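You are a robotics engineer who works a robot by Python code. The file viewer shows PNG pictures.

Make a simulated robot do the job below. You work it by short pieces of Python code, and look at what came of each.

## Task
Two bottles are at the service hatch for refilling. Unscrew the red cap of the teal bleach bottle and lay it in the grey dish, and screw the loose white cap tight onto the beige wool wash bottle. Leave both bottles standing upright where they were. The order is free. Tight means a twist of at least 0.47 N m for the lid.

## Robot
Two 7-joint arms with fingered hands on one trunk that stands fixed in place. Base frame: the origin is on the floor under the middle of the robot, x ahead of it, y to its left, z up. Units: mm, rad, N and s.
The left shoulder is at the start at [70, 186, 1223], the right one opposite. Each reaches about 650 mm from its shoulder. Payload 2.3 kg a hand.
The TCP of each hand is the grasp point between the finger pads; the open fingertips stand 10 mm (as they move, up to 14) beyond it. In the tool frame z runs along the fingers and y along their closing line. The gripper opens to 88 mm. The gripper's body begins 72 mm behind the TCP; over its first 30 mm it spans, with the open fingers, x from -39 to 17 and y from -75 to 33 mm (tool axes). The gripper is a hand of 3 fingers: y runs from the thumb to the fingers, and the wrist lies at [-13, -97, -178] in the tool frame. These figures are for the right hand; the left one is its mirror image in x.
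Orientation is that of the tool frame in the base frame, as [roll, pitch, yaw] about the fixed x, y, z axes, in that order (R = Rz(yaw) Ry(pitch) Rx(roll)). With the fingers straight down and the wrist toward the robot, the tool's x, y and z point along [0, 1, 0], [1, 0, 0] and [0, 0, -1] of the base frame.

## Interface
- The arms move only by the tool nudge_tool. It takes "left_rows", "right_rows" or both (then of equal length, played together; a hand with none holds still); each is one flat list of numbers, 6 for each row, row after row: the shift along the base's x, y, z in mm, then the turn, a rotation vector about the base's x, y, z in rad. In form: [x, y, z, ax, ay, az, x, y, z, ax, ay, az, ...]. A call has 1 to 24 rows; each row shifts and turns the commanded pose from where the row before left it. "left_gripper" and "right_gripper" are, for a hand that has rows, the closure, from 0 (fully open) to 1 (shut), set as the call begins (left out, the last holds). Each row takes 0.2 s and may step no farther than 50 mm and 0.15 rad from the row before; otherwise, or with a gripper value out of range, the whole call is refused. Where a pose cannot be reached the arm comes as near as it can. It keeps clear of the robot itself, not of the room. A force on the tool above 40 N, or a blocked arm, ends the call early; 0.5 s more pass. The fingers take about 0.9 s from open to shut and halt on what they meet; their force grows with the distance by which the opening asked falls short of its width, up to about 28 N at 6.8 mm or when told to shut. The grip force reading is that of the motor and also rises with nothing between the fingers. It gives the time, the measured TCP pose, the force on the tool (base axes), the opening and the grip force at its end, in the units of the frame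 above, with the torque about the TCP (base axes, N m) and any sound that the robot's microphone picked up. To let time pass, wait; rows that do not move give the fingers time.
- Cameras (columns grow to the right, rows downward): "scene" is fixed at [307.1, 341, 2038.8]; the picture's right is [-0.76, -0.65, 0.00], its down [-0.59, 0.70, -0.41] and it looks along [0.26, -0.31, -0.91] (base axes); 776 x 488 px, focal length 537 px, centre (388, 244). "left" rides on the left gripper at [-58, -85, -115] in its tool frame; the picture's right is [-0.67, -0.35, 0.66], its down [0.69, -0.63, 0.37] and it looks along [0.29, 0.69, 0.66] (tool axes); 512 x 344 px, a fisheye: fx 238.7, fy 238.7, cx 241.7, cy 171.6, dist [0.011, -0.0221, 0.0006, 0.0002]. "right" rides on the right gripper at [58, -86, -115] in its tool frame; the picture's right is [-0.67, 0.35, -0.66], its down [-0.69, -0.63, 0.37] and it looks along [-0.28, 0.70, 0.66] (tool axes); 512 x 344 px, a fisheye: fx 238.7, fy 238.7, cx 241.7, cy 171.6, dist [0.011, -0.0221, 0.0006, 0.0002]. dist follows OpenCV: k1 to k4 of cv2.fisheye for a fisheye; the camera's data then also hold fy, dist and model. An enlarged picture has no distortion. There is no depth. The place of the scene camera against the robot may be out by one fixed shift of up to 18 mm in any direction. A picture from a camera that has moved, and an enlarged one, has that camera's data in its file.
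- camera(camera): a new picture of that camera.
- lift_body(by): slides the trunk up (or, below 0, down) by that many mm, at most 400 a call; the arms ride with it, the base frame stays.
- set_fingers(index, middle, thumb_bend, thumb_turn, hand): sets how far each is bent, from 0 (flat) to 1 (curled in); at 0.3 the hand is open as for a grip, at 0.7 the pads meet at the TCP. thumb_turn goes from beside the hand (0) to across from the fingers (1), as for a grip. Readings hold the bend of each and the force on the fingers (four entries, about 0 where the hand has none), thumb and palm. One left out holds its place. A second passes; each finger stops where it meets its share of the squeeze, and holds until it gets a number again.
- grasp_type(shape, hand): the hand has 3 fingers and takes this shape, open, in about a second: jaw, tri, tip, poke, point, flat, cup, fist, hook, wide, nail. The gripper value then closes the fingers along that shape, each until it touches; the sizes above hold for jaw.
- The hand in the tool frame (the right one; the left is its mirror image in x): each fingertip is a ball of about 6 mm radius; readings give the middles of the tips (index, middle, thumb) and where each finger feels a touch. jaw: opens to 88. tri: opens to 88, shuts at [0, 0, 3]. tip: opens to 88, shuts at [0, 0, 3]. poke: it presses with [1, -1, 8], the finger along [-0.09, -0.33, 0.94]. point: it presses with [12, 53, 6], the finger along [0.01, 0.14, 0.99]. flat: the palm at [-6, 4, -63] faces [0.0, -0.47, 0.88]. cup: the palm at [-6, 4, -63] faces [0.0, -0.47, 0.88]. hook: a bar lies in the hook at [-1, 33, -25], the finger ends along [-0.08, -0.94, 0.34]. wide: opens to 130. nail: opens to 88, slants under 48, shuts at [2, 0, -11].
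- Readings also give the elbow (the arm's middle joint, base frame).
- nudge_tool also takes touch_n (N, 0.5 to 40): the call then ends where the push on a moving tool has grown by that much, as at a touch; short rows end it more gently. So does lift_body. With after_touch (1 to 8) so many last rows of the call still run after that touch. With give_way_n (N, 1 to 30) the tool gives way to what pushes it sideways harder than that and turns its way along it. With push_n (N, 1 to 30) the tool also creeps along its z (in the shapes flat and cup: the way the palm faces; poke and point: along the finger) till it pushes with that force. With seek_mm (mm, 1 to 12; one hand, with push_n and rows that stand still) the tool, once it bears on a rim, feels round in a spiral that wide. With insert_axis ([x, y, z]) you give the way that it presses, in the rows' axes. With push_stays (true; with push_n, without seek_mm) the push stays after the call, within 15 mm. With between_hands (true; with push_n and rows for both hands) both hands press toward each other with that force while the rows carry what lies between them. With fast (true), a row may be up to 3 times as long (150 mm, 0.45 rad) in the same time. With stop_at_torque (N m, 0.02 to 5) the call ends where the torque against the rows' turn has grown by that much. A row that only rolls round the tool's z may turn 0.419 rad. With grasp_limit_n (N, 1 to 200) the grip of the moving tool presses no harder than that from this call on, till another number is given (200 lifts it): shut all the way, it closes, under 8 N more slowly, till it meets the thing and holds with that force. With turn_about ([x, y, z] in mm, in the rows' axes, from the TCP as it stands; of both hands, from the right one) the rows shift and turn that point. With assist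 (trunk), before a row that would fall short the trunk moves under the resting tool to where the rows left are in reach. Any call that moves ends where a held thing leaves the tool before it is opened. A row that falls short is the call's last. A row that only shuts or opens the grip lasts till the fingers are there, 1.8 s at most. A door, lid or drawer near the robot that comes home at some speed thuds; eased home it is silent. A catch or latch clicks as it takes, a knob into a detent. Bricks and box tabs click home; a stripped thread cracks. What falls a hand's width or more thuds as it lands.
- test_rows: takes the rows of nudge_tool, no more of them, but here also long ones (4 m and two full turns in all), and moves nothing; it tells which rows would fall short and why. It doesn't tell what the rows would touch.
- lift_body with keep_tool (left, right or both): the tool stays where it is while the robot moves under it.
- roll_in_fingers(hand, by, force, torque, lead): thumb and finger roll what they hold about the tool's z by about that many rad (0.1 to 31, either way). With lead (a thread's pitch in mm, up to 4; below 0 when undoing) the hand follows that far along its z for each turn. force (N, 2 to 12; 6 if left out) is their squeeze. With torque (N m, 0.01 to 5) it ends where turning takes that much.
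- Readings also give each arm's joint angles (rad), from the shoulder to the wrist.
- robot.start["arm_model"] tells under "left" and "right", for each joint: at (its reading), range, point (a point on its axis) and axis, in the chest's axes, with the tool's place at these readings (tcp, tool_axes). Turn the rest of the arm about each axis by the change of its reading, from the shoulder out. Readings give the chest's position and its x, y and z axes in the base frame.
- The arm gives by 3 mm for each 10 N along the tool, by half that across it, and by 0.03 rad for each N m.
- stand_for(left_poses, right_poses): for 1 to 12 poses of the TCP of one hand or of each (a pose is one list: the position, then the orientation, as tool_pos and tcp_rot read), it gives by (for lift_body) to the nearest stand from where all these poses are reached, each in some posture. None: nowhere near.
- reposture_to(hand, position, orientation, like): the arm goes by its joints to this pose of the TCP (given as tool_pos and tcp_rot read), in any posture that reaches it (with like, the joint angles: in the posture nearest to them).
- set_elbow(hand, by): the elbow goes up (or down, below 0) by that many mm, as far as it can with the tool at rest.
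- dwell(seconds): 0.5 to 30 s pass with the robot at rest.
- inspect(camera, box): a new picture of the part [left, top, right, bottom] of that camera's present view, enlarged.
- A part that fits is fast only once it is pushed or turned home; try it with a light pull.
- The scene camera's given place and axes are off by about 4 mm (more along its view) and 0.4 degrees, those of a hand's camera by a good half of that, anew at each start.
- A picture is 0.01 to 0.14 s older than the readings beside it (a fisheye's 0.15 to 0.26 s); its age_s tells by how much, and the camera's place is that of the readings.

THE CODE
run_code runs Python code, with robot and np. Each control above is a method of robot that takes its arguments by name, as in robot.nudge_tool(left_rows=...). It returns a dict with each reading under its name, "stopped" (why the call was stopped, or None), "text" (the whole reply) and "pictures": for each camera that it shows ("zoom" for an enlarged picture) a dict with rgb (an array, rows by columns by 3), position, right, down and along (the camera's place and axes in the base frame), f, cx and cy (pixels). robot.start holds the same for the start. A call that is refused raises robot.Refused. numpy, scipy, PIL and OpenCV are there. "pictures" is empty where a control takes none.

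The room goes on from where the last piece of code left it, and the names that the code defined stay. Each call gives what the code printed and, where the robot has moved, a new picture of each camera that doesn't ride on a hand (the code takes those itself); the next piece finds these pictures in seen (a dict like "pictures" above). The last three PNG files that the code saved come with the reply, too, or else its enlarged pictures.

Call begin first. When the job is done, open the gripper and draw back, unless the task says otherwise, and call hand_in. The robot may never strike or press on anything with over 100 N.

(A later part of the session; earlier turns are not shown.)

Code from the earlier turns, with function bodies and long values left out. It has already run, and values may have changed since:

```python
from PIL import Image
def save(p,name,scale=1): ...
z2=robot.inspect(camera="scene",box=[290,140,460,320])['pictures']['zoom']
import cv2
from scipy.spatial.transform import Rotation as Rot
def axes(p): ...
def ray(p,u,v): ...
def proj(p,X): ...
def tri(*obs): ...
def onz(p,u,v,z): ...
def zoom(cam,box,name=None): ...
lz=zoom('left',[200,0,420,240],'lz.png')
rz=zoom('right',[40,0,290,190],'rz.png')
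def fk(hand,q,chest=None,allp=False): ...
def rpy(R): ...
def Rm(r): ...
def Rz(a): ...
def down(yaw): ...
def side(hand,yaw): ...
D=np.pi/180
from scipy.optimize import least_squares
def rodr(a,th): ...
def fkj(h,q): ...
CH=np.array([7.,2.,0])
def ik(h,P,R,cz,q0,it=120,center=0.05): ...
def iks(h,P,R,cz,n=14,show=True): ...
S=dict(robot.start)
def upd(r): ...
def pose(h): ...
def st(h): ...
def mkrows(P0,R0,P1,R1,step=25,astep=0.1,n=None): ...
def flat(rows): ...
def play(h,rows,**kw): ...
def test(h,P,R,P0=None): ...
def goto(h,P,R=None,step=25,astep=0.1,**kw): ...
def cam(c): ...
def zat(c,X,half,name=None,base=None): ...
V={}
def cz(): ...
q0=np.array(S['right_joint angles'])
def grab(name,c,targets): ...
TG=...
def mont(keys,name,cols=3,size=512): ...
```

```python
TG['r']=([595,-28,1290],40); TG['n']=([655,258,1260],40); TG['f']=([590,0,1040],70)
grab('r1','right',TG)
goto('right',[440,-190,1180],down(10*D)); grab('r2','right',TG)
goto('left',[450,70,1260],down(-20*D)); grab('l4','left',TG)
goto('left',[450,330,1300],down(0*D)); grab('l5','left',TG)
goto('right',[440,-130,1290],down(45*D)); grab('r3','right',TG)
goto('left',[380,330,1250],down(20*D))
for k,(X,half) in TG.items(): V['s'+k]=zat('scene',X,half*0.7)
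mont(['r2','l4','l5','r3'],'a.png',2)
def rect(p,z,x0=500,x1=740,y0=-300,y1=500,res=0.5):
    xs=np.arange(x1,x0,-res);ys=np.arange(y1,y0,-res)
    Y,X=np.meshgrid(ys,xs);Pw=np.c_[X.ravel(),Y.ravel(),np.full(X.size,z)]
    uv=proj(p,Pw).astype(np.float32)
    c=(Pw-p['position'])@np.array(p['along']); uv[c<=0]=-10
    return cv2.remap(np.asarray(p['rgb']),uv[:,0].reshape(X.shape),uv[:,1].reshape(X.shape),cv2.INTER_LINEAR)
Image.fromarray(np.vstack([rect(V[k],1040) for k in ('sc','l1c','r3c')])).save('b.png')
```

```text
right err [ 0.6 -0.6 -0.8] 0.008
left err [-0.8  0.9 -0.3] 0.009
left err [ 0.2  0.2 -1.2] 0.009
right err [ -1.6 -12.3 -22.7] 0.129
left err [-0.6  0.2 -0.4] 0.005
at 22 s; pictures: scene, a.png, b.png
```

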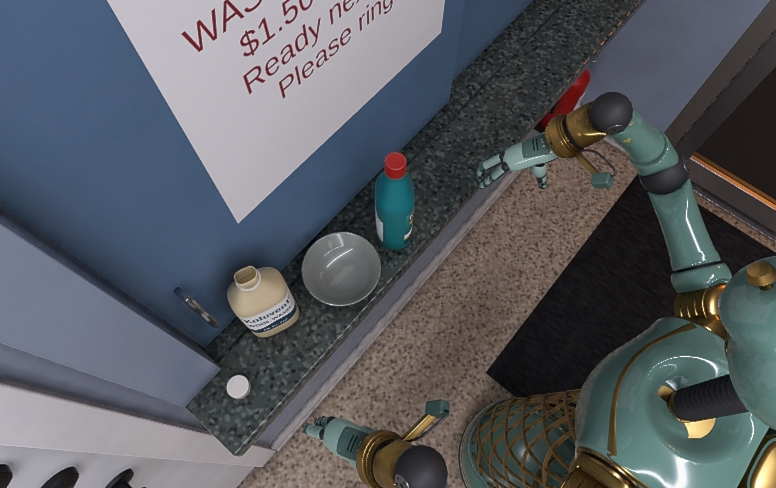

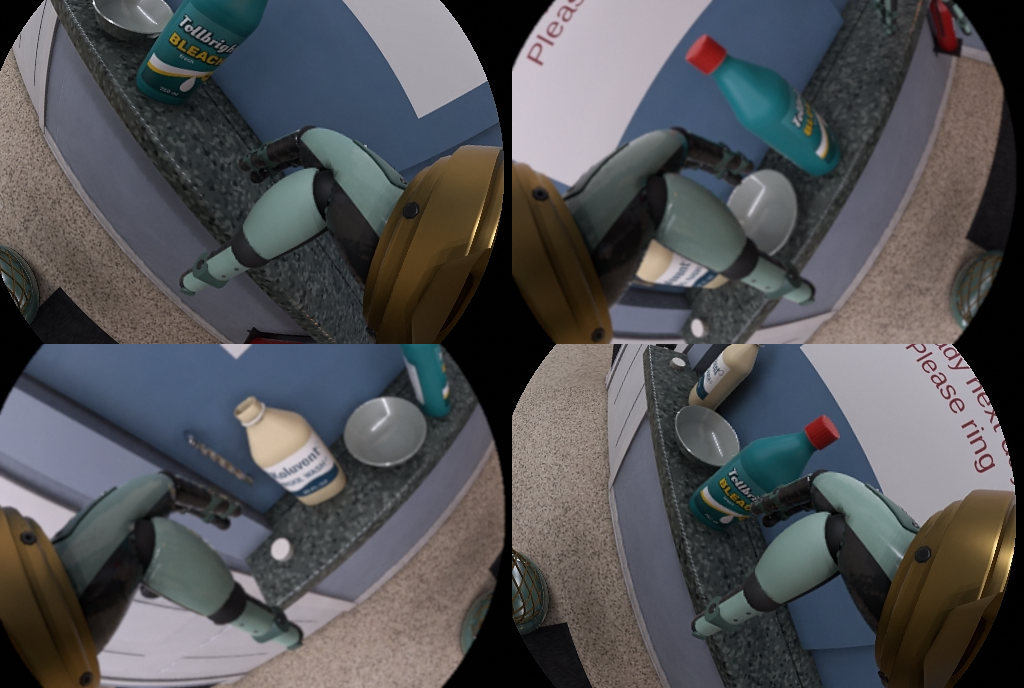

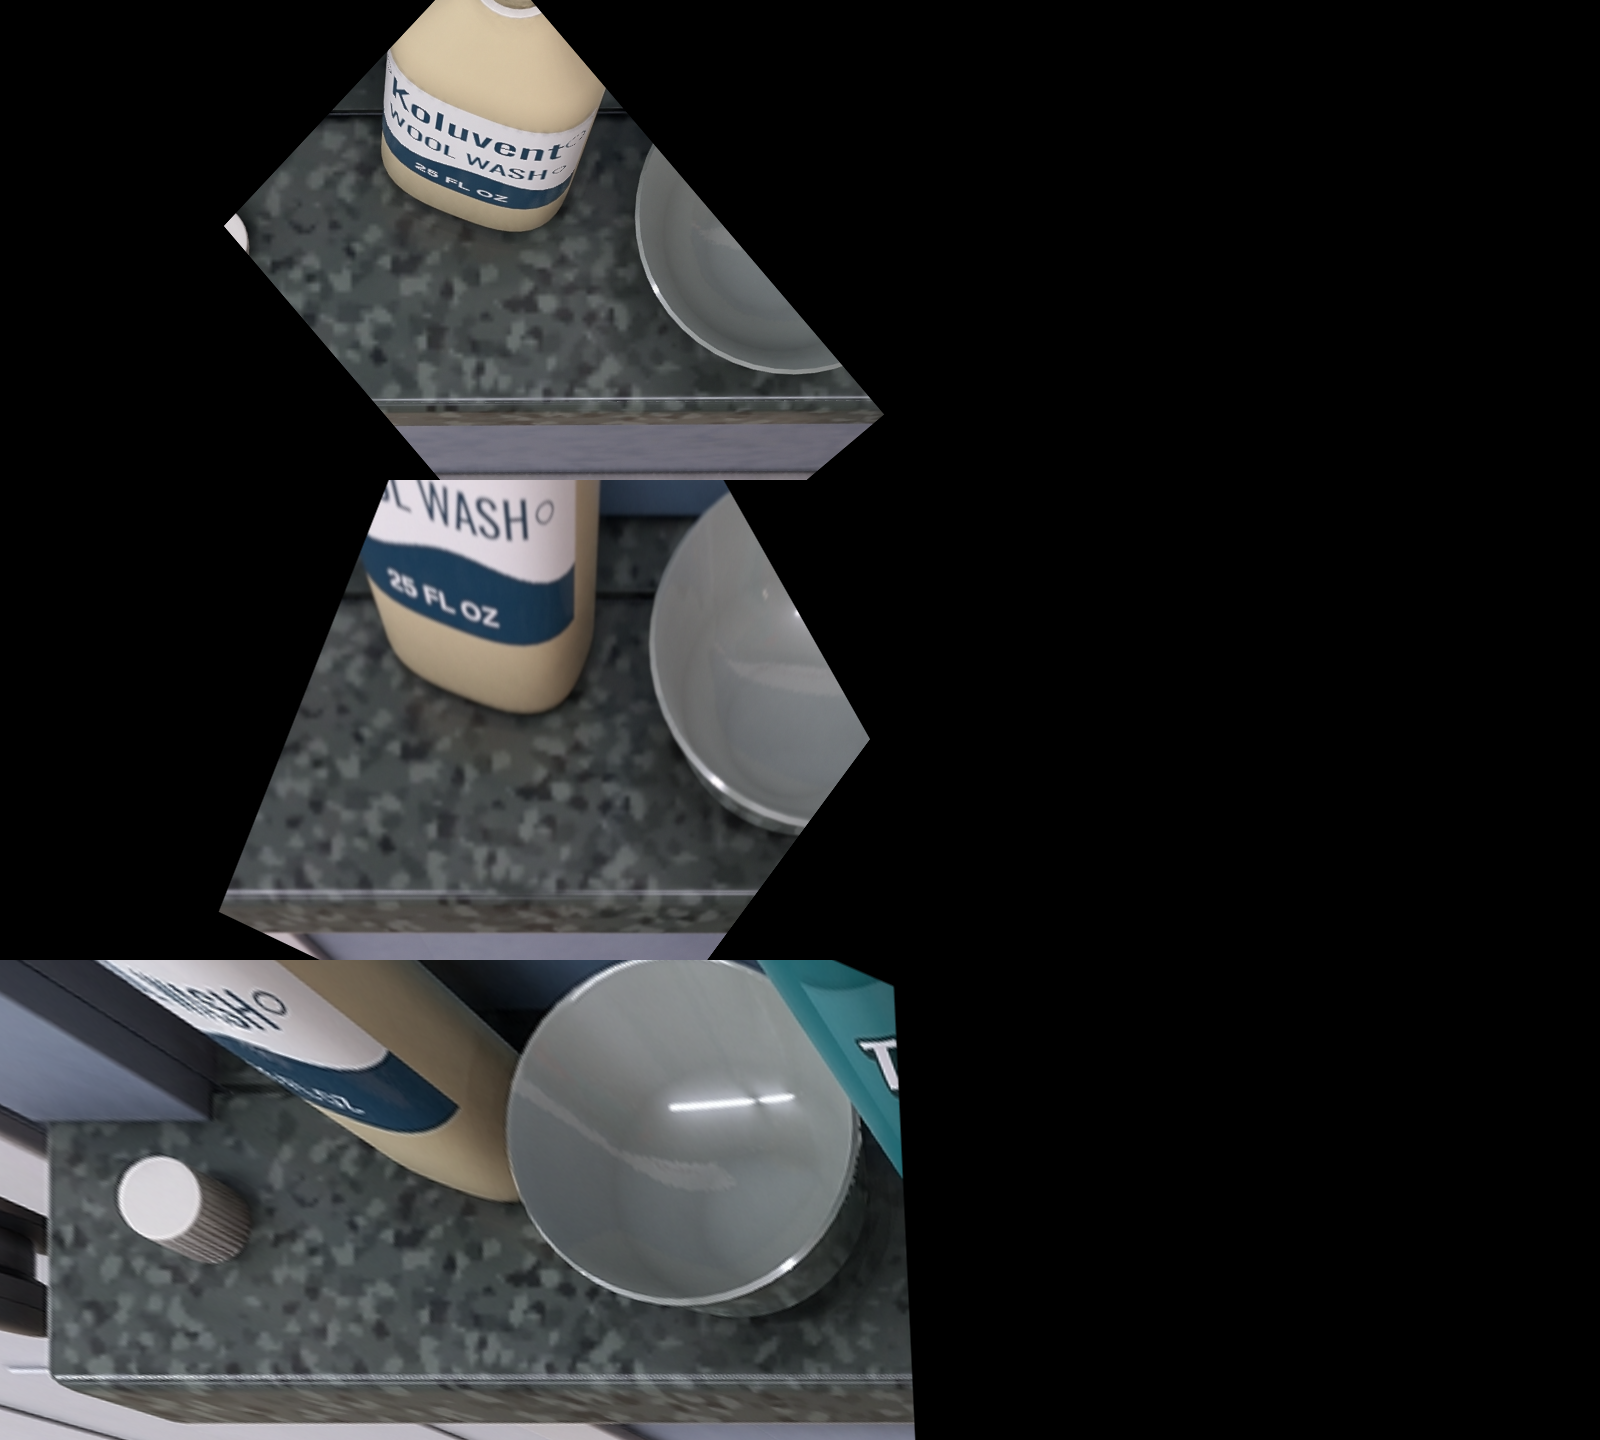

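```python
st('right')
keys=[k for k in V if V[k].get('model')!='fisheye' and k[-1] in 'dwcefbt']
X0,X1,Y0,Y1,RES=530,720,-330,480,0.5
RG={}
for k in keys:
    im=rect(V[k],1040,X0,X1,Y0,Y1,RES).astype(np.float32)
    g=im.mean(2); valid=(im.sum(2)>0)
    sat=im.max(2)-im.min(2)
    ok=valid&(cv2.GaussianBlur(g,(0,0),3)<105)&(cv2.GaussianBlur(sat,(0,0),3)<20)
    hp=cv2.GaussianBlur(g,(0,0),1.5)-cv2.GaussianBlur(g,(0,0),10)
    RG[k]=(hp,cv2.erode(ok.astype(np.uint8),np.ones((49,49),np.uint8)))
def W(i,j): return np.array([X1-i*RES,Y1-j*RES,1040.])
def vid(k): return 's' if k[0]=='s' else k[:2]
tracks=[]
hw=22;sr=36
for i in range(hw+sr,RG[keys[0]][0].shape[0]-hw-8,30):
  for j in range(hw+sr,RG[keys[0]][0].shape[1]-hw-sr,30):
    ks=[k for k in keys if RG[k][1][i,j]]
    if len(set(map(vid,ks)))<3: continue
    refs=[k for k in ks if k[0]=='s'] or ks
    ref=refs[0]; T=RG[ref][0][i-hw:i+hw+1,j-hw:j+hw+1]
    tr={vid(ref):(ref,proj(V[ref],W(i,j))[0],1.0)}
    for k in ks:
        if vid(k)==vid(ref): continue
        Im=RG[k][0][i-hw-sr:i+hw+sr+1,j-hw-sr:j+hw+sr+1]
        c=cv2.matchTemplate(Im,T,cv2.TM_CCOEFF_NORMED); a,b=np.unravel_index(c.argmax(),c.shape)
        if c[a,b]<0.8 or a in(0,c.shape[0]-1) or b in (0,c.shape[1]-1): continue
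        da=0.5*(c[a-1,b]-c[a+1,b])/(c[a-1,b]-2*c[a,b]+c[a+1,b]); db=0.5*(c[a,b-1]-c[a,b+1])/(c[a,b-1]-2*c[a,b]+c[a,b+1])
        if vid(k) not in tr or tr[vid(k)][2]<c[a,b]:
            tr[vid(k)]=(k,proj(V[k],W(i+a+da-sr,j+b+db-sr))[0],c[a,b])
    if len(tr)>=3: tracks.append(tr)
from collections import Counter
print(len(tracks),Counter(v for t in tracks for v in t))
CAL={'s':np.zeros(6),'l':np.zeros(6),'r':np.zeros(6)}
def cor(p,c,cal=None):
    x=(cal or CAL)[c[0]]; A=axes(p); q=dict(p)
    q['position']=np.array(p['position'])+A.T@x[:3]
    U,_,Vt=np.linalg.svd(A);A=U@Vt
    A2=(A.T@Rot.from_rotvec(x[3:]).as_matrix()).T
    q['right'],q['down'],q['along']=A2
    return q
obs=[(ti,k,uv) for ti,t in enumerate(tracks) for (k,uv,c) in t.values()]
ti_=np.array([o[0] for o in obs]); 
Aall=np.array([axes(V[o[1]]) for o in obs]); Oall=np.array([V[o[1]]['position'] for o in obs])
dc=np.array([[(o[2][0]-V[o[1]]['cx'])/V[o[1]]['f'],(o[2][1]-V[o[1]]['cy'])/V[o[1]]['f'],1] for o in obs])
ci=np.array(['slr'.index(o[1][0]) for o in obs])
def resid(x,full=False):
    c=x[:18].reshape(3,6); z=x[18]
    Rr=Rot.from_rotvec(c[:,3:]).as_matrix()[ci]
    d=np.einsum('nji,nj->ni',Aall,np.einsum('nij,nj->ni',Rr,dc)); o=Oall+np.einsum('nji,nj->ni',Aall,c[ci,:3])
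    Pw=o+d*((z-o[:,2])/d[:,2])[:,None]
    m=np.stack([np.bincount(ti_,Pw[:,a])/np.bincount(ti_) for a in (0,1)],1)
    r=(Pw[:,:2]-m[ti_])
    if full: return r
    sig=np.array([[12,12,12,.007,.007,.007],[2,2,2.5,.004,.004,.004],[2,2,2.5,.004,.004,.004]])
    return np.r_[r.ravel()/2.0,(c/sig).ravel()]
sol=least_squares(resid,np.r_[np.zeros(18),1040],loss='soft_l1',x_scale=np.r_[np.tile([1,1,1,.002,.002,.002],3),1])
print(sol.x[:18].reshape(3,6),sol.x[18]); r_=resid(sol.x,True);print('rms',np.sqrt((r_**2).mean()),np.median(np.abs(r_)))
for v in sorted(set(vid(o[1]) for o in obs)):
    m=np.array([vid(o[1])==v for o in obs]);print(v,m.sum(),np.median(r_[m],0))
for i,c in enumerate('slr'): CAL[c]=sol.x[6*i:6*i+6]
ZC=sol.x[18]
```

```text
right P [ 438.1 -142.2 1267.7] z [-0.004 -0.002 -1.   ] y [ 0.792  0.61  -0.005] F [-0.4, 0.0, -0.3] T [0.0, 0.03, 0.0] gap 87.6 gf 0.0 ff [0.0, 0.1, 0.0, 0.1, 0.1, 0.1] q [1.857, 0.635, 2.192, 1.368, 1.566, 1.745, -3.0] stop None
213 Counter({'l4': 161, 's': 160, 'r1': 144, 'r3': 136, 'r2': 99, 'l5': 87, 'l1': 82, 'l3': 47, 'l2': 25})
[[ 8.335 -6.238 -6.522 -0.003 -0.002  0.009]
 [ 0.401 -1.181  8.506  0.006 -0.006  0.002]
 [ 2.931  3.24  -0.218  0.001  0.009  0.003]] 1043.001421139178
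rms 0.7137205950081497 0.42826391023254473
l1 82 [0.876 0.759]
l2 25 [-1.634 -0.642]
l3 47 [ 0.535 -1.518]
l4 161 [0.022 0.279]
l5 87 [-0.75  -0.291]
r1 144 [0.74  0.551]
r2 99 [-0.365 -0.16 ]
r3 136 [-0.416 -0.514]
s 160 [-0.008 -0.042]
at 22 s; pictures: none, as the robot has not moved
```

```python
from PIL import ImageDraw
def draw(p,curves,name=None,scale=1):
    im=Image.fromarray(np.asarray(p['rgb']).astype(np.uint8))
    if scale!=1: im=im.resize((int(im.width*scale),int(im.height*scale)),Image.LANCZOS)
    d=ImageDraw.Draw(im)
    for pp,X,col in curves:
        uv=(proj(pp,X)+0.0)*scale
        if len(uv)==1: u,v=uv[0];d.line([u-4,v,u+4,v],fill=col);d.line([u,v-4,u,v+4],fill=col)
        else: d.line([tuple(a) for a in uv],fill=col)
    if name: im.save(name)
    return im
def circ(C,r,n=(0,0,1),N=48):
    n=np.array(n,float);n/=np.linalg.norm(n);a=np.cross(n,[1,0.1,0.2]);a/=np.linalg.norm(a);b=np.cross(n,a)
    t=np.linspace(0,2*np.pi,N+1);return np.array(C)+r*(np.outer(np.cos(t),a)+np.outer(np.sin(t),b))
def tips(h):
    P,R=pose(h);return P+np.array(S[h+'_fingertips'])@R.T
def side_by(ims,name):
    M=Image.new('RGB',(sum(i.width for i in ims),max(i.height for i in ims)));x=0
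    for i in ims: M.paste(i,(x,0));x+=i.width
    M.save(name)
for h,nm in (('left','a.png'),('right','b.png')):
    ims=[]
    base=cam(h)
    for X in (tips(h)[0],tips(h)[2]):
        p=zat(h,X,35,None,base);pc=cor(p,h)
        cv=[]
        for t in tips(h):
            cv+=[(p,circ(t,6,t-p['position']),'red'),(pc,circ(t,6,t-p['position']),'yellow')]
        ims.append(draw(p,cv))
    side_by(ims,nm)
ims=[]
for h in('left','right'):
    p=zat('scene',pose(h)[0]+[0,0,30],65);pc=cor(p,'s');cv=[]
    for t in tips(h): cv+=[(p,circ(t,6,t-p['position']),'red'),(pc,circ(t,6,t-p['position']),'yellow')]
    ims.append(draw(p,cv))
side_by(ims,'c.png')
```

```text
at 22 s; pictures: a.png, b.png, c.png
```

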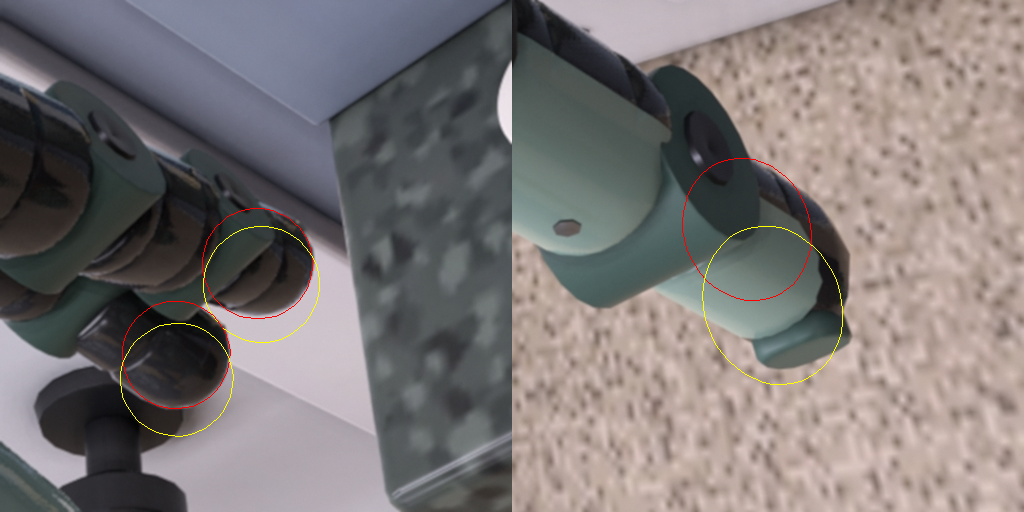

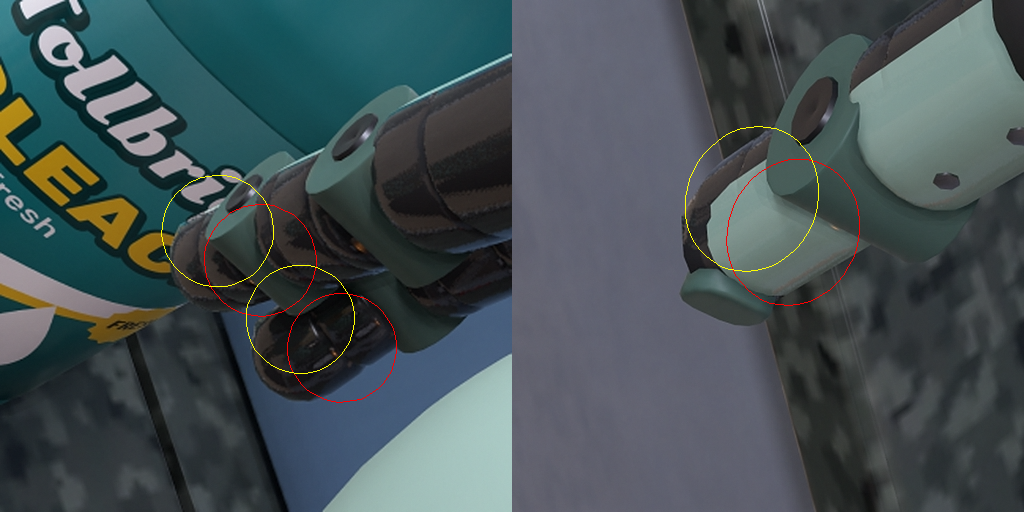

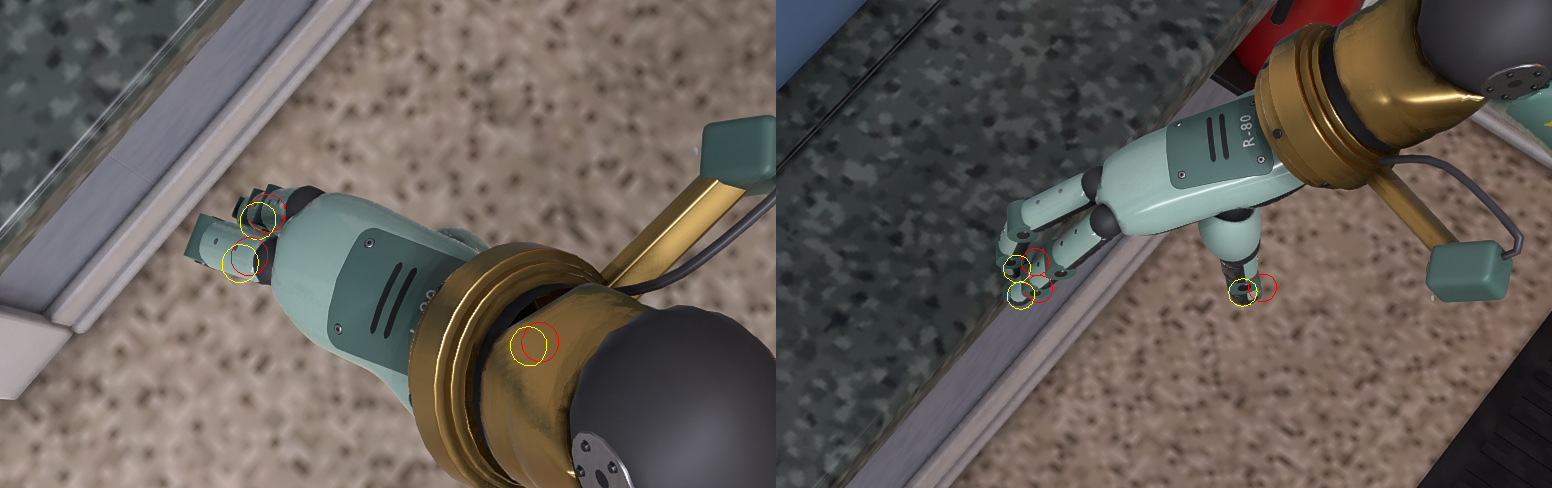

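```python
print(list(V.keys()))
mont(['l4t','r3t','r1t','l4r','r3r','r1r'],'a.png')
mont(['l5b','r1b','l5n','l2w','l5w','l3d'],'b.png')
mont(['st','sr','sn','sw'],'c.png',2)
```

```text
['l1', 'l1b', 'l1w', 'r1', 'r1t', 'r1d', 'r1b', 'r1w', 'r1c', 'r1e', 'l1d', 'l1c', 'l1e', 'l2', 'l2d', 'l2w', 'l2c', 'l3', 'l3d', 'l3b', 'l3w', 'l3c', 'l3e', 'r1r', 'r1f', 'r2', 'r2t', 'r2d', 'r2e', 'r2f', 'l4', 'l4t', 'l4d', 'l4b', 'l4w', 'l4c', 'l4e', 'l4r', 'l4n', 'l4f', 'l5', 'l5d', 'l5b', 'l5w', 'l5c', 'l5e', 'l5n', 'l5f', 'r3', 'r3t', 'r3d', 'r3b', 'r3w', 'r3c', 'r3e', 'r3r', 'r3f', 'st', 'sd', 'sb', 'sw', 'sc', 'se', 'sr', 'sn', 'sf']
at 22 s; pictures: a.png, b.png, c.png
```

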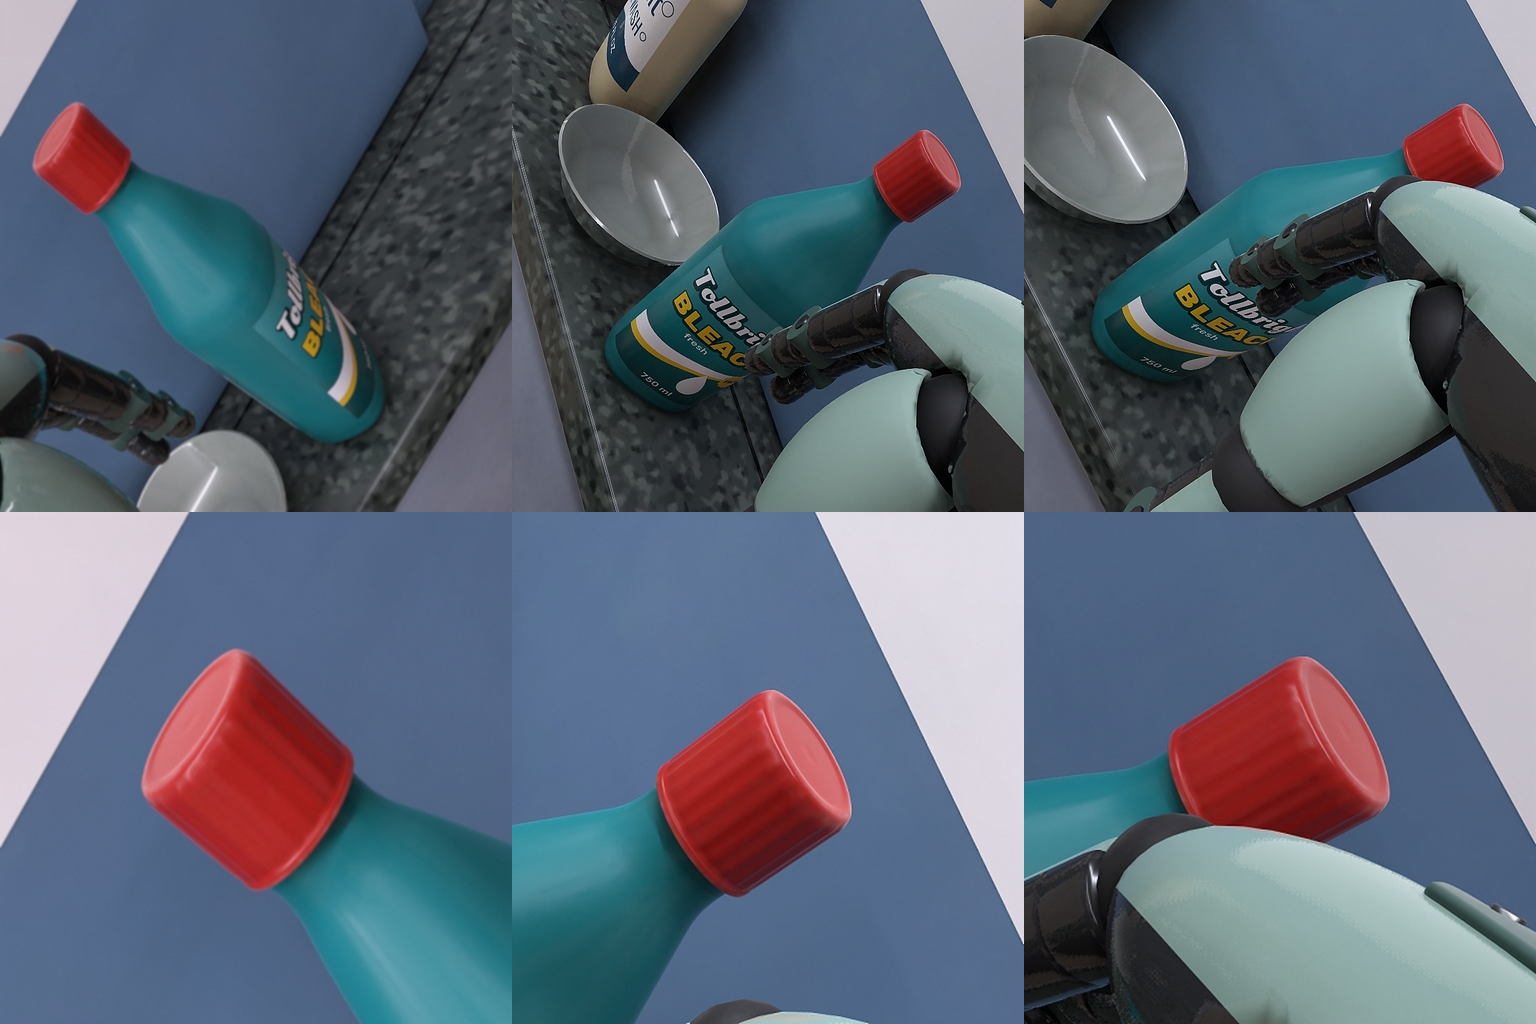

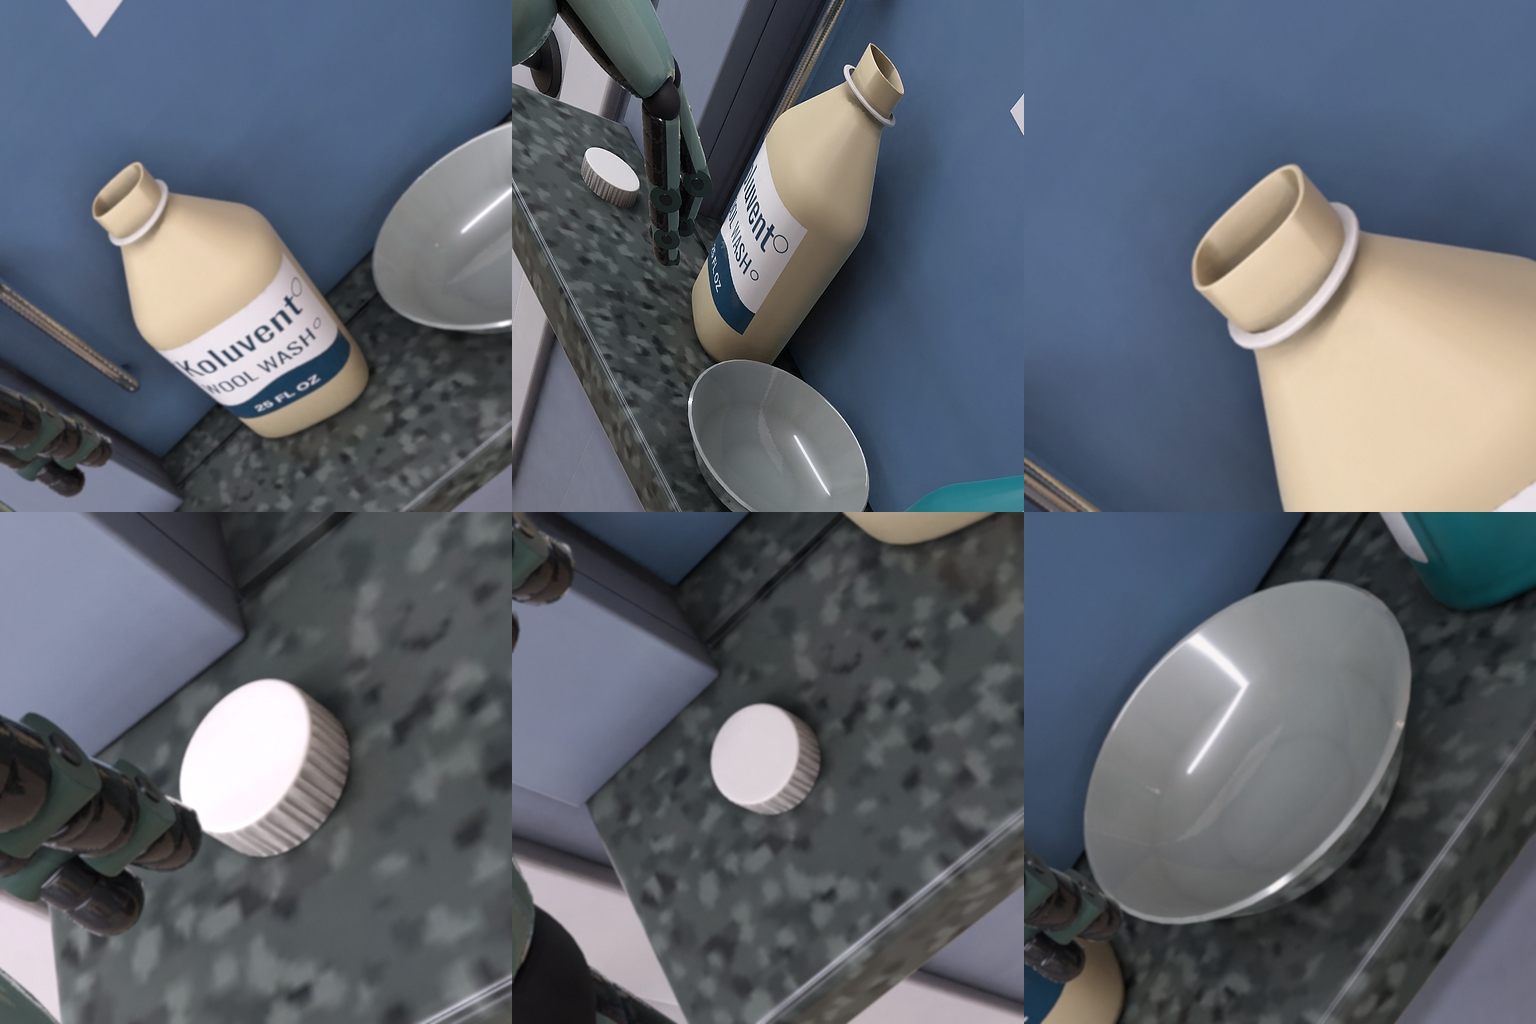

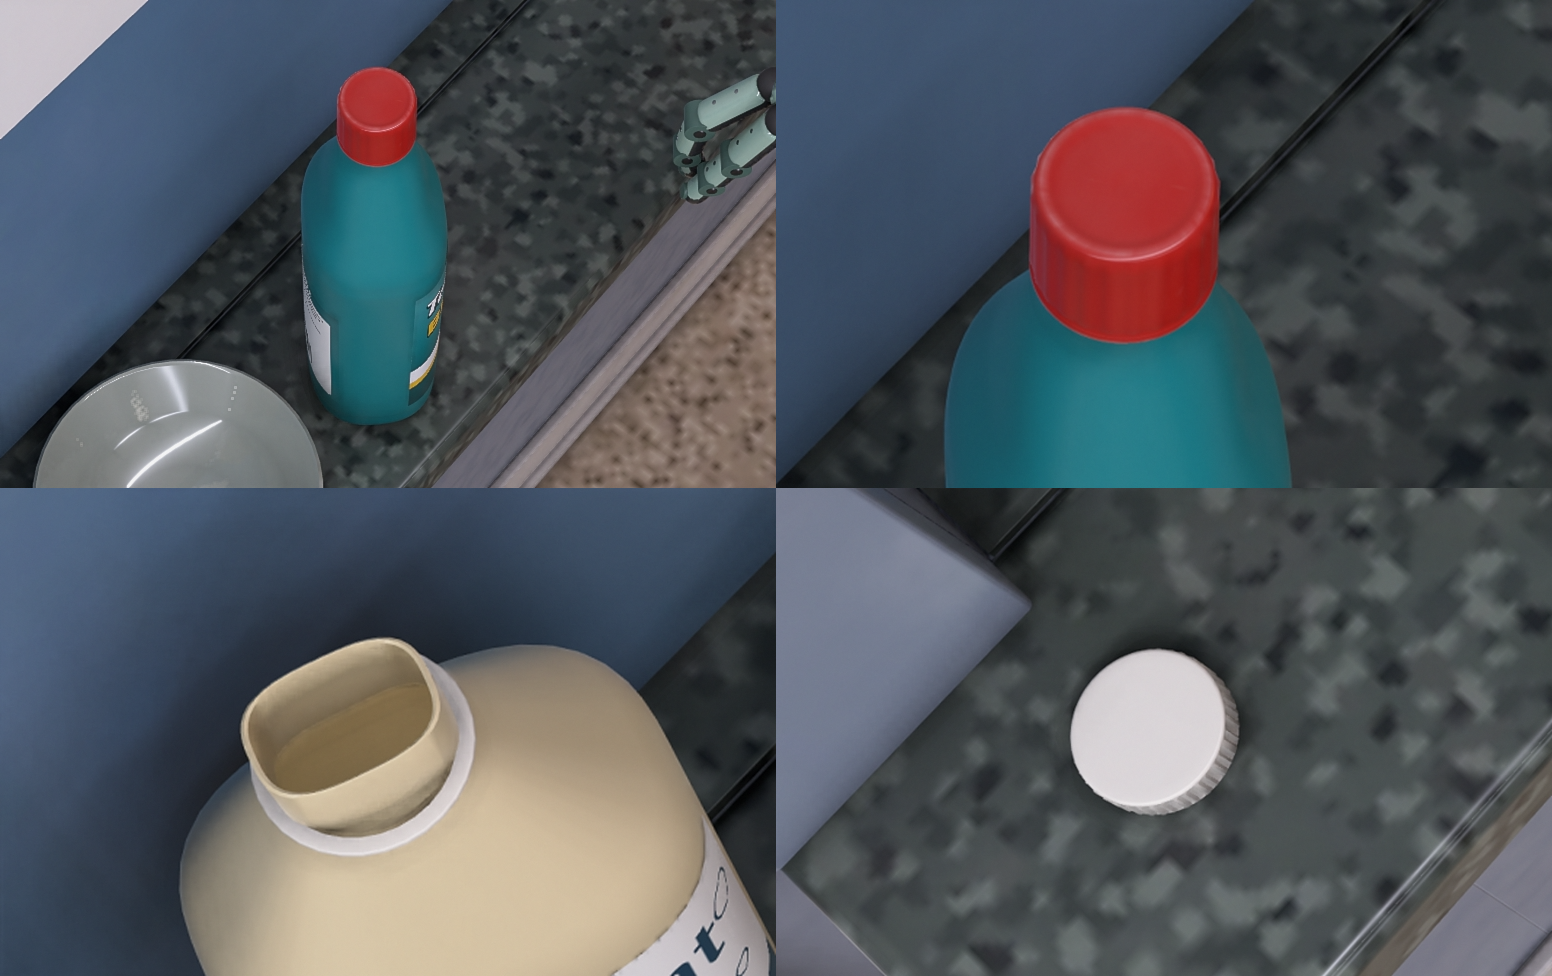

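```python
from scipy import ndimage as ndi
def mask(p,kind):
    im=np.asarray(p['rgb']).astype(int);R_,G,B=im[...,0],im[...,1],im[...,2]
    if kind=='red': m=(R_>G*1.5+10)&(R_>B*1.3)
    if kind=='white': m=(R_>88)&(R_>=B-6)&(R_>G)&(R_-B<30)
    if kind=='teal': m=(G>R_*1.7+8)&(B<G*1.3)
    if kind=='beige': m=(R_>B+12)&(R_>G)&(R_<G*1.3)&(R_>55)
    return m
def blob(p,kind,X,close=3):
    m=mask(p,kind); m=ndi.binary_opening(m,iterations=1); m=ndi.binary_fill_holes(ndi.binary_closing(m,iterations=close))
    lab,n=ndi.label(m);u,v=proj(p,X)[0]
    idx=ndi.distance_transform_edt(lab==0,return_distances=False,return_indices=True)
    vv,uu=int(np.clip(v,0,m.shape[0]-1)),int(np.clip(u,0,m.shape[1]-1))
    return lab==lab[idx[0][vv,uu],idx[1][vv,uu]]
TH=np.linspace(0,2*np.pi,36,endpoint=False);DIRS=np.c_[np.cos(TH),np.sin(TH)]
def supp(m):
    v,u=np.nonzero(m^ndi.binary_erosion(m));return (np.c_[u+.5,v+.5]@DIRS.T).max(0)+0.4
def cylpts(x,y,z0,z1,r,bev=1.2):
    return np.vstack([circ([x,y,z0],r),circ([x,y,z1-bev],r),circ([x,y,z1],r-bev)])
def fitc(views,kind,x0,pts,X):
    data=[(cor(V[k],k),supp(blob(V[k],kind,X))) for k in views]
    def res(x):
        Pm=pts(x);return np.concatenate([((proj(p,Pm)@DIRS.T).max(0)-s)*np.linalg.norm(np.array(X)-p['position'])/p['f'] for p,s in data])
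    s=least_squares(res,x0,loss='soft_l1');print(s.x,[round(float(np.sqrt((a**2).mean())),2) for a in res(s.x).reshape(len(views),-1)]);return s.x
red=fitc(['l4r','r3r','sr'],'red',[595,-28,1275,1305,17],lambda x:cylpts(*x,bev=2),[595,-28,1290])
wh=fitc(['l1w','l5w','sw','r1w','r3w'],'white',[611,394,1043,1058,20],lambda x:cylpts(*x),[611,394,1055])
def sup(C,a,b,ang,n,N=64):
    t=np.linspace(0,2*np.pi,N+1);x=a*np.sign(np.cos(t))*np.abs(np.cos(t))**(2/n);y=b*np.sign(np.sin(t))*np.abs(np.sin(t))**(2/n)
    return np.array(C)+np.c_[x*np.cos(ang)-y*np.sin(ang),x*np.sin(ang)+y*np.cos(ang),0*x]
def botpts(x):
    cx,cy,a,b,ang,n,zs,zn,an,zt=x
    return np.vstack([sup([cx,cy,ZC],a-4,b-4,ang,n),sup([cx,cy,ZC+6],a,b,ang,n),sup([cx,cy,zs],a,b,ang,n),sup([cx,cy,zt],an,an*b/a,ang,n)])
def allmask(p,kind):
    m=ndi.binary_opening(mask(p,kind),iterations=3);lab,n=ndi.label(m);s=ndi.sum(m,lab,range(1,n+1))
    return np.isin(lab,1+np.nonzero(s>600)[0])
V['lz']=lz;V['rz']=rz
ims=[]
for k,kind in (('l5b','beige'),('l1b','beige'),('r1b','beige'),('sb','beige'),('l4t','teal'),('st','teal')):
    ims.append(Image.fromarray((np.asarray(V[k]['rgb'])*(0.3+0.7*allmask(V[k],kind)[...,None])).astype(np.uint8)).resize((V[k]['rgb'].shape[1]//2,V[k]['rgb'].shape[0]//2)))
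side_by(ims,'a.png')
```

```text
[ 600.368  -31.553 1282.177 1310.438   17.509] [1.56, 0.5, 0.82]
[ 615.225  392.203 1045.389 1059.652   19.88 ] [1.17, 1.15, 0.45, 4.2, 3.99]
at 22 s; pictures: a.png
```

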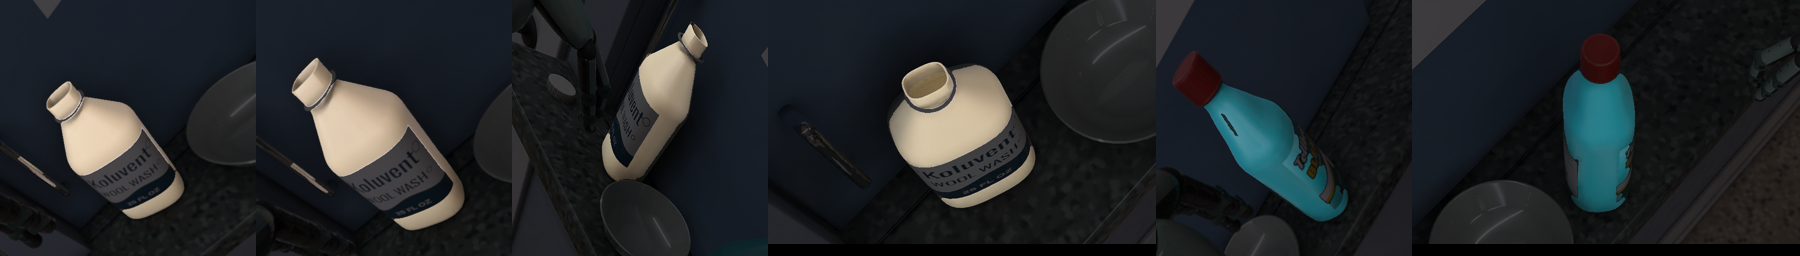

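```python
def bmask(k,kind):
    m=allmask(V[k],kind).copy()
    if kind=='beige':
        lab,n=ndi.label(m)
        p=cor(V[k],k); hull=cv2.convexHull(proj(p,botpts([658,258,62,42,68*D,3.5,1200,0,30,1285])).astype(np.int32))
        hm=np.zeros(m.shape,np.uint8);cv2.fillConvexPoly(hm,hull,1);m&=hm>0
    else: m|=allmask(V[k],'red')
    return m
def fitb(views,kind,x0,pts):
    data=[(cor(V[k],k),supp(bmask(k,kind))) for k in views]
    def res(x):
        Pm=pts(x);return np.concatenate([((proj(p,Pm)@DIRS.T).max(0)-s)*np.linalg.norm(np.r_[x0[:2],1180]-p['position'])/p['f'] for p,s in data]+[[(x[5]-3.3)*3,(x[7]-x0[7])]])
    s=least_squares(res,x0,loss='soft_l1');print(s.x,s.x[4]/D,[round(float(np.sqrt((a**2).mean())),2) for a in res(s.x)[:-2].reshape(len(views),-1)]);return s.x
be=fitb(['l5b','l1b','r1b','sb'],'beige',[658,258,50,30,68*D,3.3,1190,0,18,1270],botpts)
def tealpts(x):
    cx,cy,a,b,ang,n,zs,zn,an,zt=x
    return np.vstack([sup([cx,cy,ZC],a-4,b-4,ang,n),sup([cx,cy,ZC+6],a,b,ang,n),sup([cx,cy,zs],a,b,ang,n),circ([cx,cy,zt-1],an)])
te=fitb(['l4t','st','lz'],'teal',[600,-31,45,30,120*D,3.3,1190,0,17,1310],tealpts)
def botc(p,x):
    cx,cy,a,b,ang,n,zs,zn,an,zt=x
    return [(p,sup([cx,cy,ZC+4],a,b,ang,n),'yellow'),(p,sup([cx,cy,zs],a,b,ang,n),'yellow'),(p,sup([cx,cy,zt],an,an*b/a,ang,n),'red')]
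side_by([draw(V[k],botc(cor(V[k],k),be)) for k in ('l1b','r1b','sb')],'a.png')
side_by([draw(V[k],botc(cor(V[k],k),te)) for k in ('l4t','r3t','r2t','st')],'b.png')
# dish rim
rim=[('l3d',[(66,300),(90,220),(160,130),(290,68),(370,110),(387,165),(340,300),(250,385),(160,411),(90,385)]),]
z2c=cor(z2,'s');pts_=[(z2c,u,v) for u,v in [(190,345),(297,250),(404,345),(297,449),(222,280),(372,280),(222,418),(372,418)]]+[(cor(V['l3d'],'l'),u,v) for u,v in rim[0][1]]
def rres(x): return [np.linalg.norm(onz(p,u,v,x[2])[:2]-x[:2])-x[3] for p,u,v in pts_]
dish=least_squares(rres,[613,113,1085,70]).x;print('dish',dish,np.round(rres(dish),1))
```

```text
[ 660.433  256.029   47.421   33.449    1.204    2.996 1198.99     0.      16.215 1273.959] 68.98083421076602 [0.84, 0.5, 4.91, 0.64]
[ 599.588  -30.095   42.637   33.054    2.389    2.671 1216.867    0.      16.609 1311.53 ] 136.9048636385491 [0.96, 1.25, 0.96]
dish [ 613.227  108.56  1093.642   75.107] [ 1.2 -0.9 -1.   0.5  0.8 -3.5 -1.5 -0.2 -1.8  0.2  2.1  2.3 -0.6  0.1  1.5  2.1  0.  -1.4]
at 22 s; pictures: a.png
```

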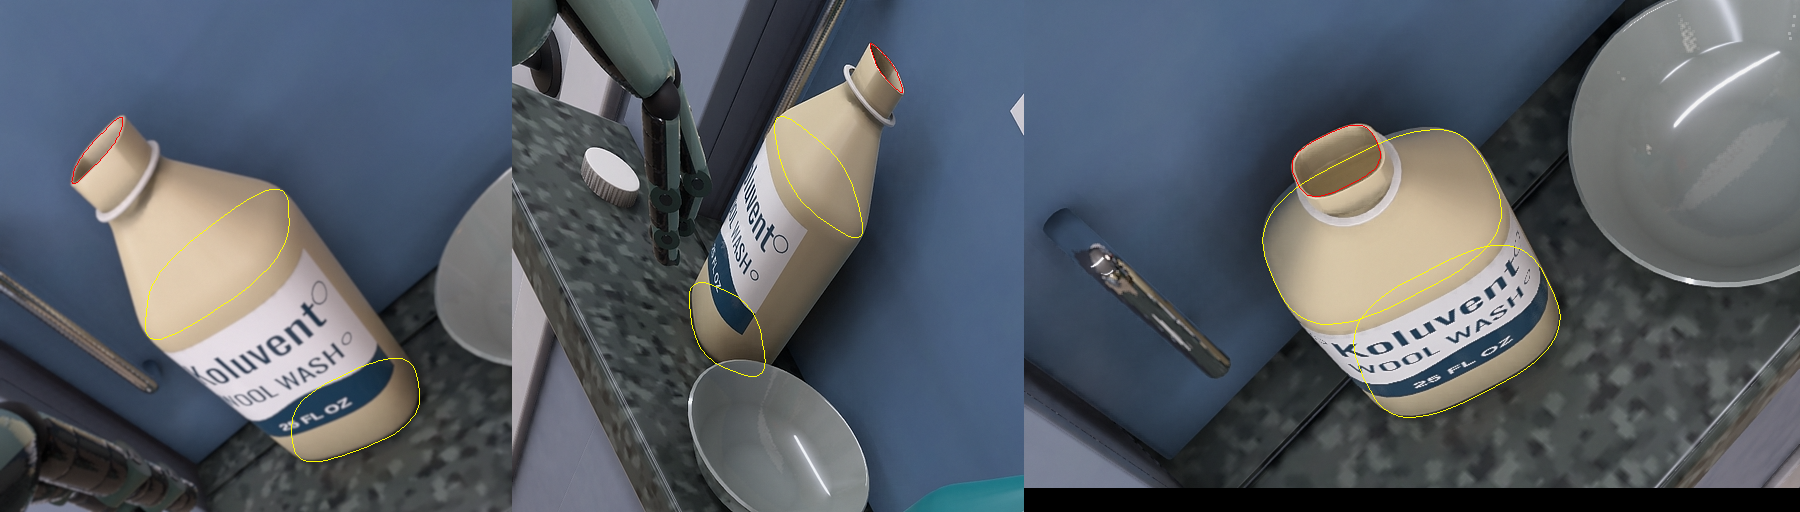

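View /workdir/runs/start0/b.png

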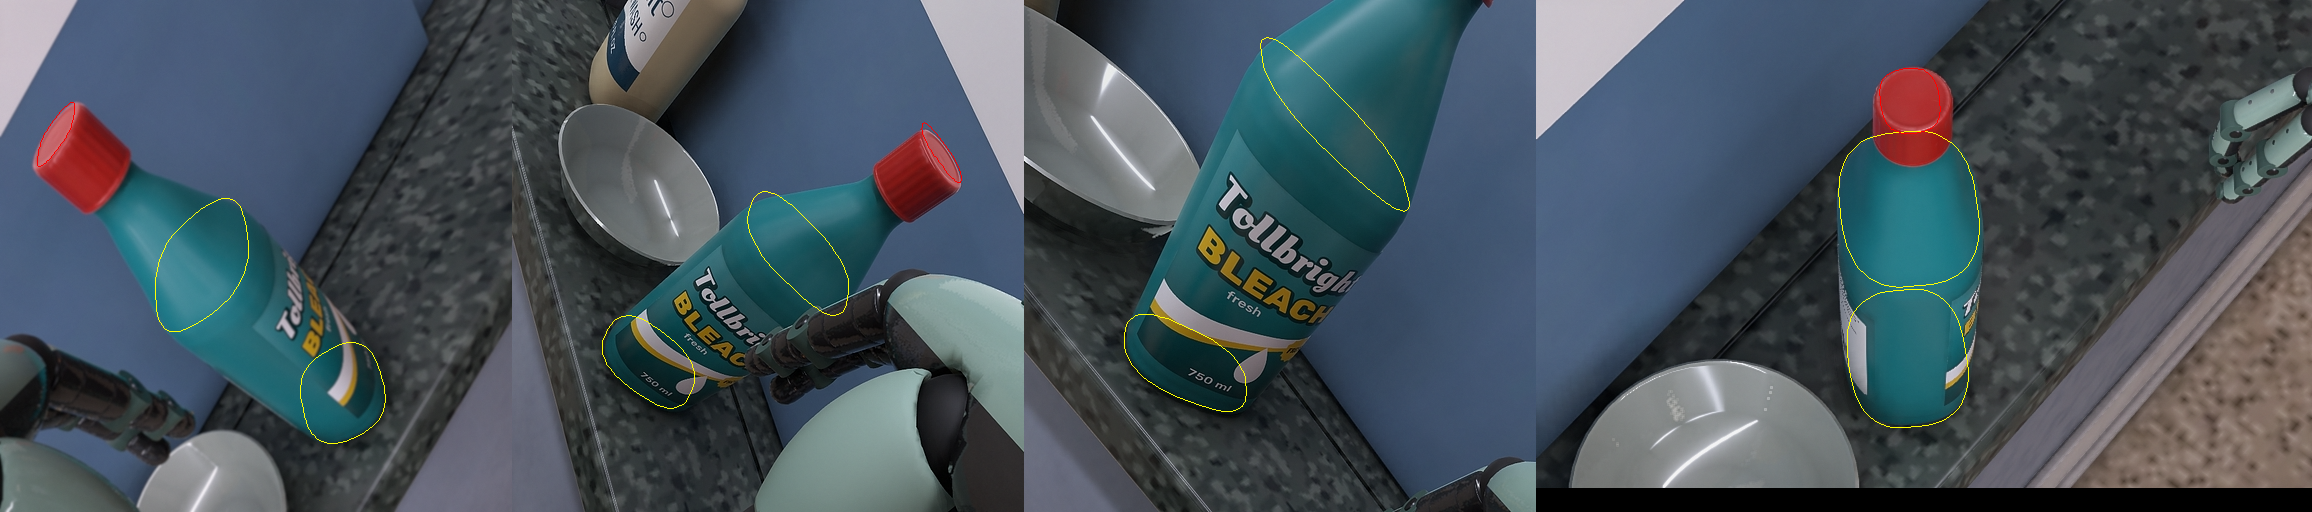

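```python
def jpath(h,q0,q1,n=9):
    for s in np.linspace(0,1,n):
        p,T,pts,_=fkj(h,np.array(q0)+(np.array(q1)-q0)*s);o=CH+[0,0,cz()];print(round(s,2),(p+o).round(),'elbow',(pts[3]+o).round(),'wrist',(pts[5]+o).round())
q0=np.array(S['right_joint angles'])
Pt,Rt=[380,-300,1200],down(20*D)
qa,e,_=ik('right',Pt,Rt,cz(),q0);print(qa,e)
Ps,Rs=[440,-250,1200],side('right',60*D)
qb,e,_=ik('right',Ps,Rs,cz(),[1.3,1.0,1.4,2.0,-0.2,0.6,0.3]);print(qb,e)
jpath('right',qa,qb)
print(test('right',Pt,Rt))
```

```text
[ 2.052  1.378  1.723  1.78   1.741  1.518 -3.002] 5.993480875459295
[ 1.803  1.713  1.2    2.096 -1.737  0.102  1.637] 1.0646322206877413e-05
0.0 [ 380. -299. 1200.] elbow [ 130. -406. 1256.] wrist [ 293. -345. 1378.]
0.12 [ 434. -354. 1203.] elbow [ 124. -408. 1249.] wrist [ 298. -348. 1354.]
0.25 [ 471. -403. 1233.] elbow [ 117. -411. 1242.] wrist [ 301. -350. 1329.]
0.38 [ 489. -424. 1279.] elbow [ 109. -412. 1235.] wrist [ 301. -352. 1305.]
0.5 [ 491. -407. 1320.] elbow [ 101. -414. 1230.] wrist [ 299. -354. 1280.]
0.62 [ 482. -362. 1333.] elbow [  93. -415. 1224.] wrist [ 294. -356. 1256.]
0.75 [ 468. -310. 1313.] elbow [  84. -415. 1219.] wrist [ 287. -356. 1232.]
0.88 [ 453. -269. 1264.] elbow [  74. -415. 1215.] wrist [ 278. -356. 1209.]
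1.0 [ 440. -250. 1200.] elbow [  65. -415. 1211.] wrist [ 267. -356. 1187.]
right hand would fall short: row 4 (row 4: joint 7 at its end (1 is at the shoulder); short by 7.0 mm and 0.017 rad; another posture of the arm reaches the last pose; with assist the robot looks for a place from which the rows are in reach)
right fingertips at the last pose, as now bent (base frame): [[425.0, -279.0, 1198.0], [431.0, -292.0, 1197.0], [334.0, -318.0, 1198.0]]
at 22 s; pictures: scene
```

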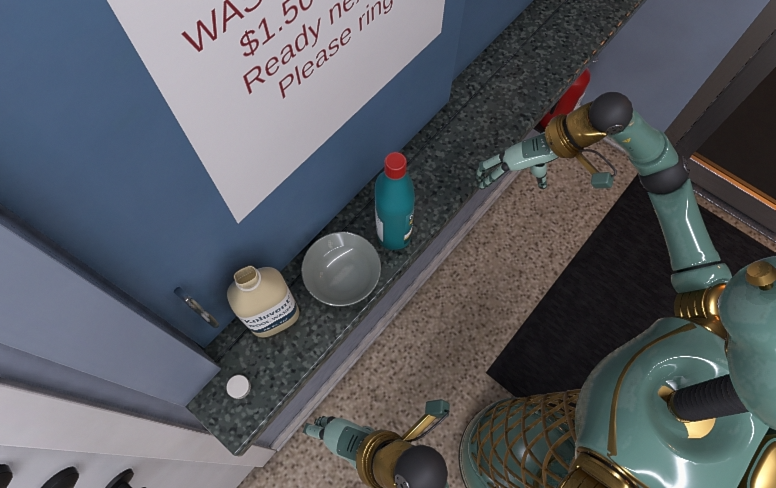

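```python
goto('right',[410,-270,1200],down(0*D)); st('right')
Ps,Rs=[465,-235,1200],side('right',47*D)
qb,e,_=ik('right',Ps,Rs,cz(),[1.3,1.0,1.4,2.0,-0.2,0.8,0.3],center=0.0);print(qb,e)
jpath('right',S['right_joint angles'],qb)
print(rpy(Rs),Rm(rpy(Rs))-Rs)
```

```text
right err [ 0.6  0.  -0.5] 0.01
right P [ 410.6 -270.  1199.5] z [ 0.009 -0.005 -1.   ] y [1.    0.001 0.009] F [0.3, -0.2, -0.3] T [-0.01, 0.0, -0.01] gap 87.6 gf 0.0 ff [0.0, 0.0, 0.0, 0.0, 0.1, 0.0] q [1.805, 1.189, 1.997, 1.869, 1.429, 1.644, -2.503] stop None
[ 1.477  1.567  1.488  2.249 -0.344  0.53   0.268] 0.0008162419150287141
0.0 [ 410. -270. 1202.] elbow [ 173. -390. 1256.] wrist [ 310. -282. 1378.]
0.12 [ 444. -289. 1197.] elbow [ 166. -395. 1249.] wrist [ 314. -284. 1353.]
0.25 [ 472. -306. 1200.] elbow [ 157. -399. 1242.] wrist [ 316. -286. 1328.]
0.38 [ 492. -317. 1208.] elbow [ 149. -402. 1236.] wrist [ 315. -289. 1303.]
0.5 [ 504. -318. 1217.] elbow [ 139. -406. 1231.] wrist [ 312. -291. 1278.]
0.62 [ 506. -308. 1224.] elbow [ 129. -409. 1226.] wrist [ 306. -294. 1253.]
0.75 [ 500. -289. 1224.] elbow [ 119. -411. 1223.] wrist [ 297. -296. 1230.]
0.88 [ 486. -263. 1216.] elbow [ 108. -413. 1220.] wrist [ 286. -298. 1208.]
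1.0 [ 465. -235. 1200.] elbow [  97. -414. 1218.] wrist [ 273. -299. 1187.]
[-2.321287905152458, -1.5707963267948966, 0.0] [[ 0.  0. -0.]
 [ 0.  0.  0.]
 [ 0. -0. -0.]]
at 25 s; pictures: scene
```

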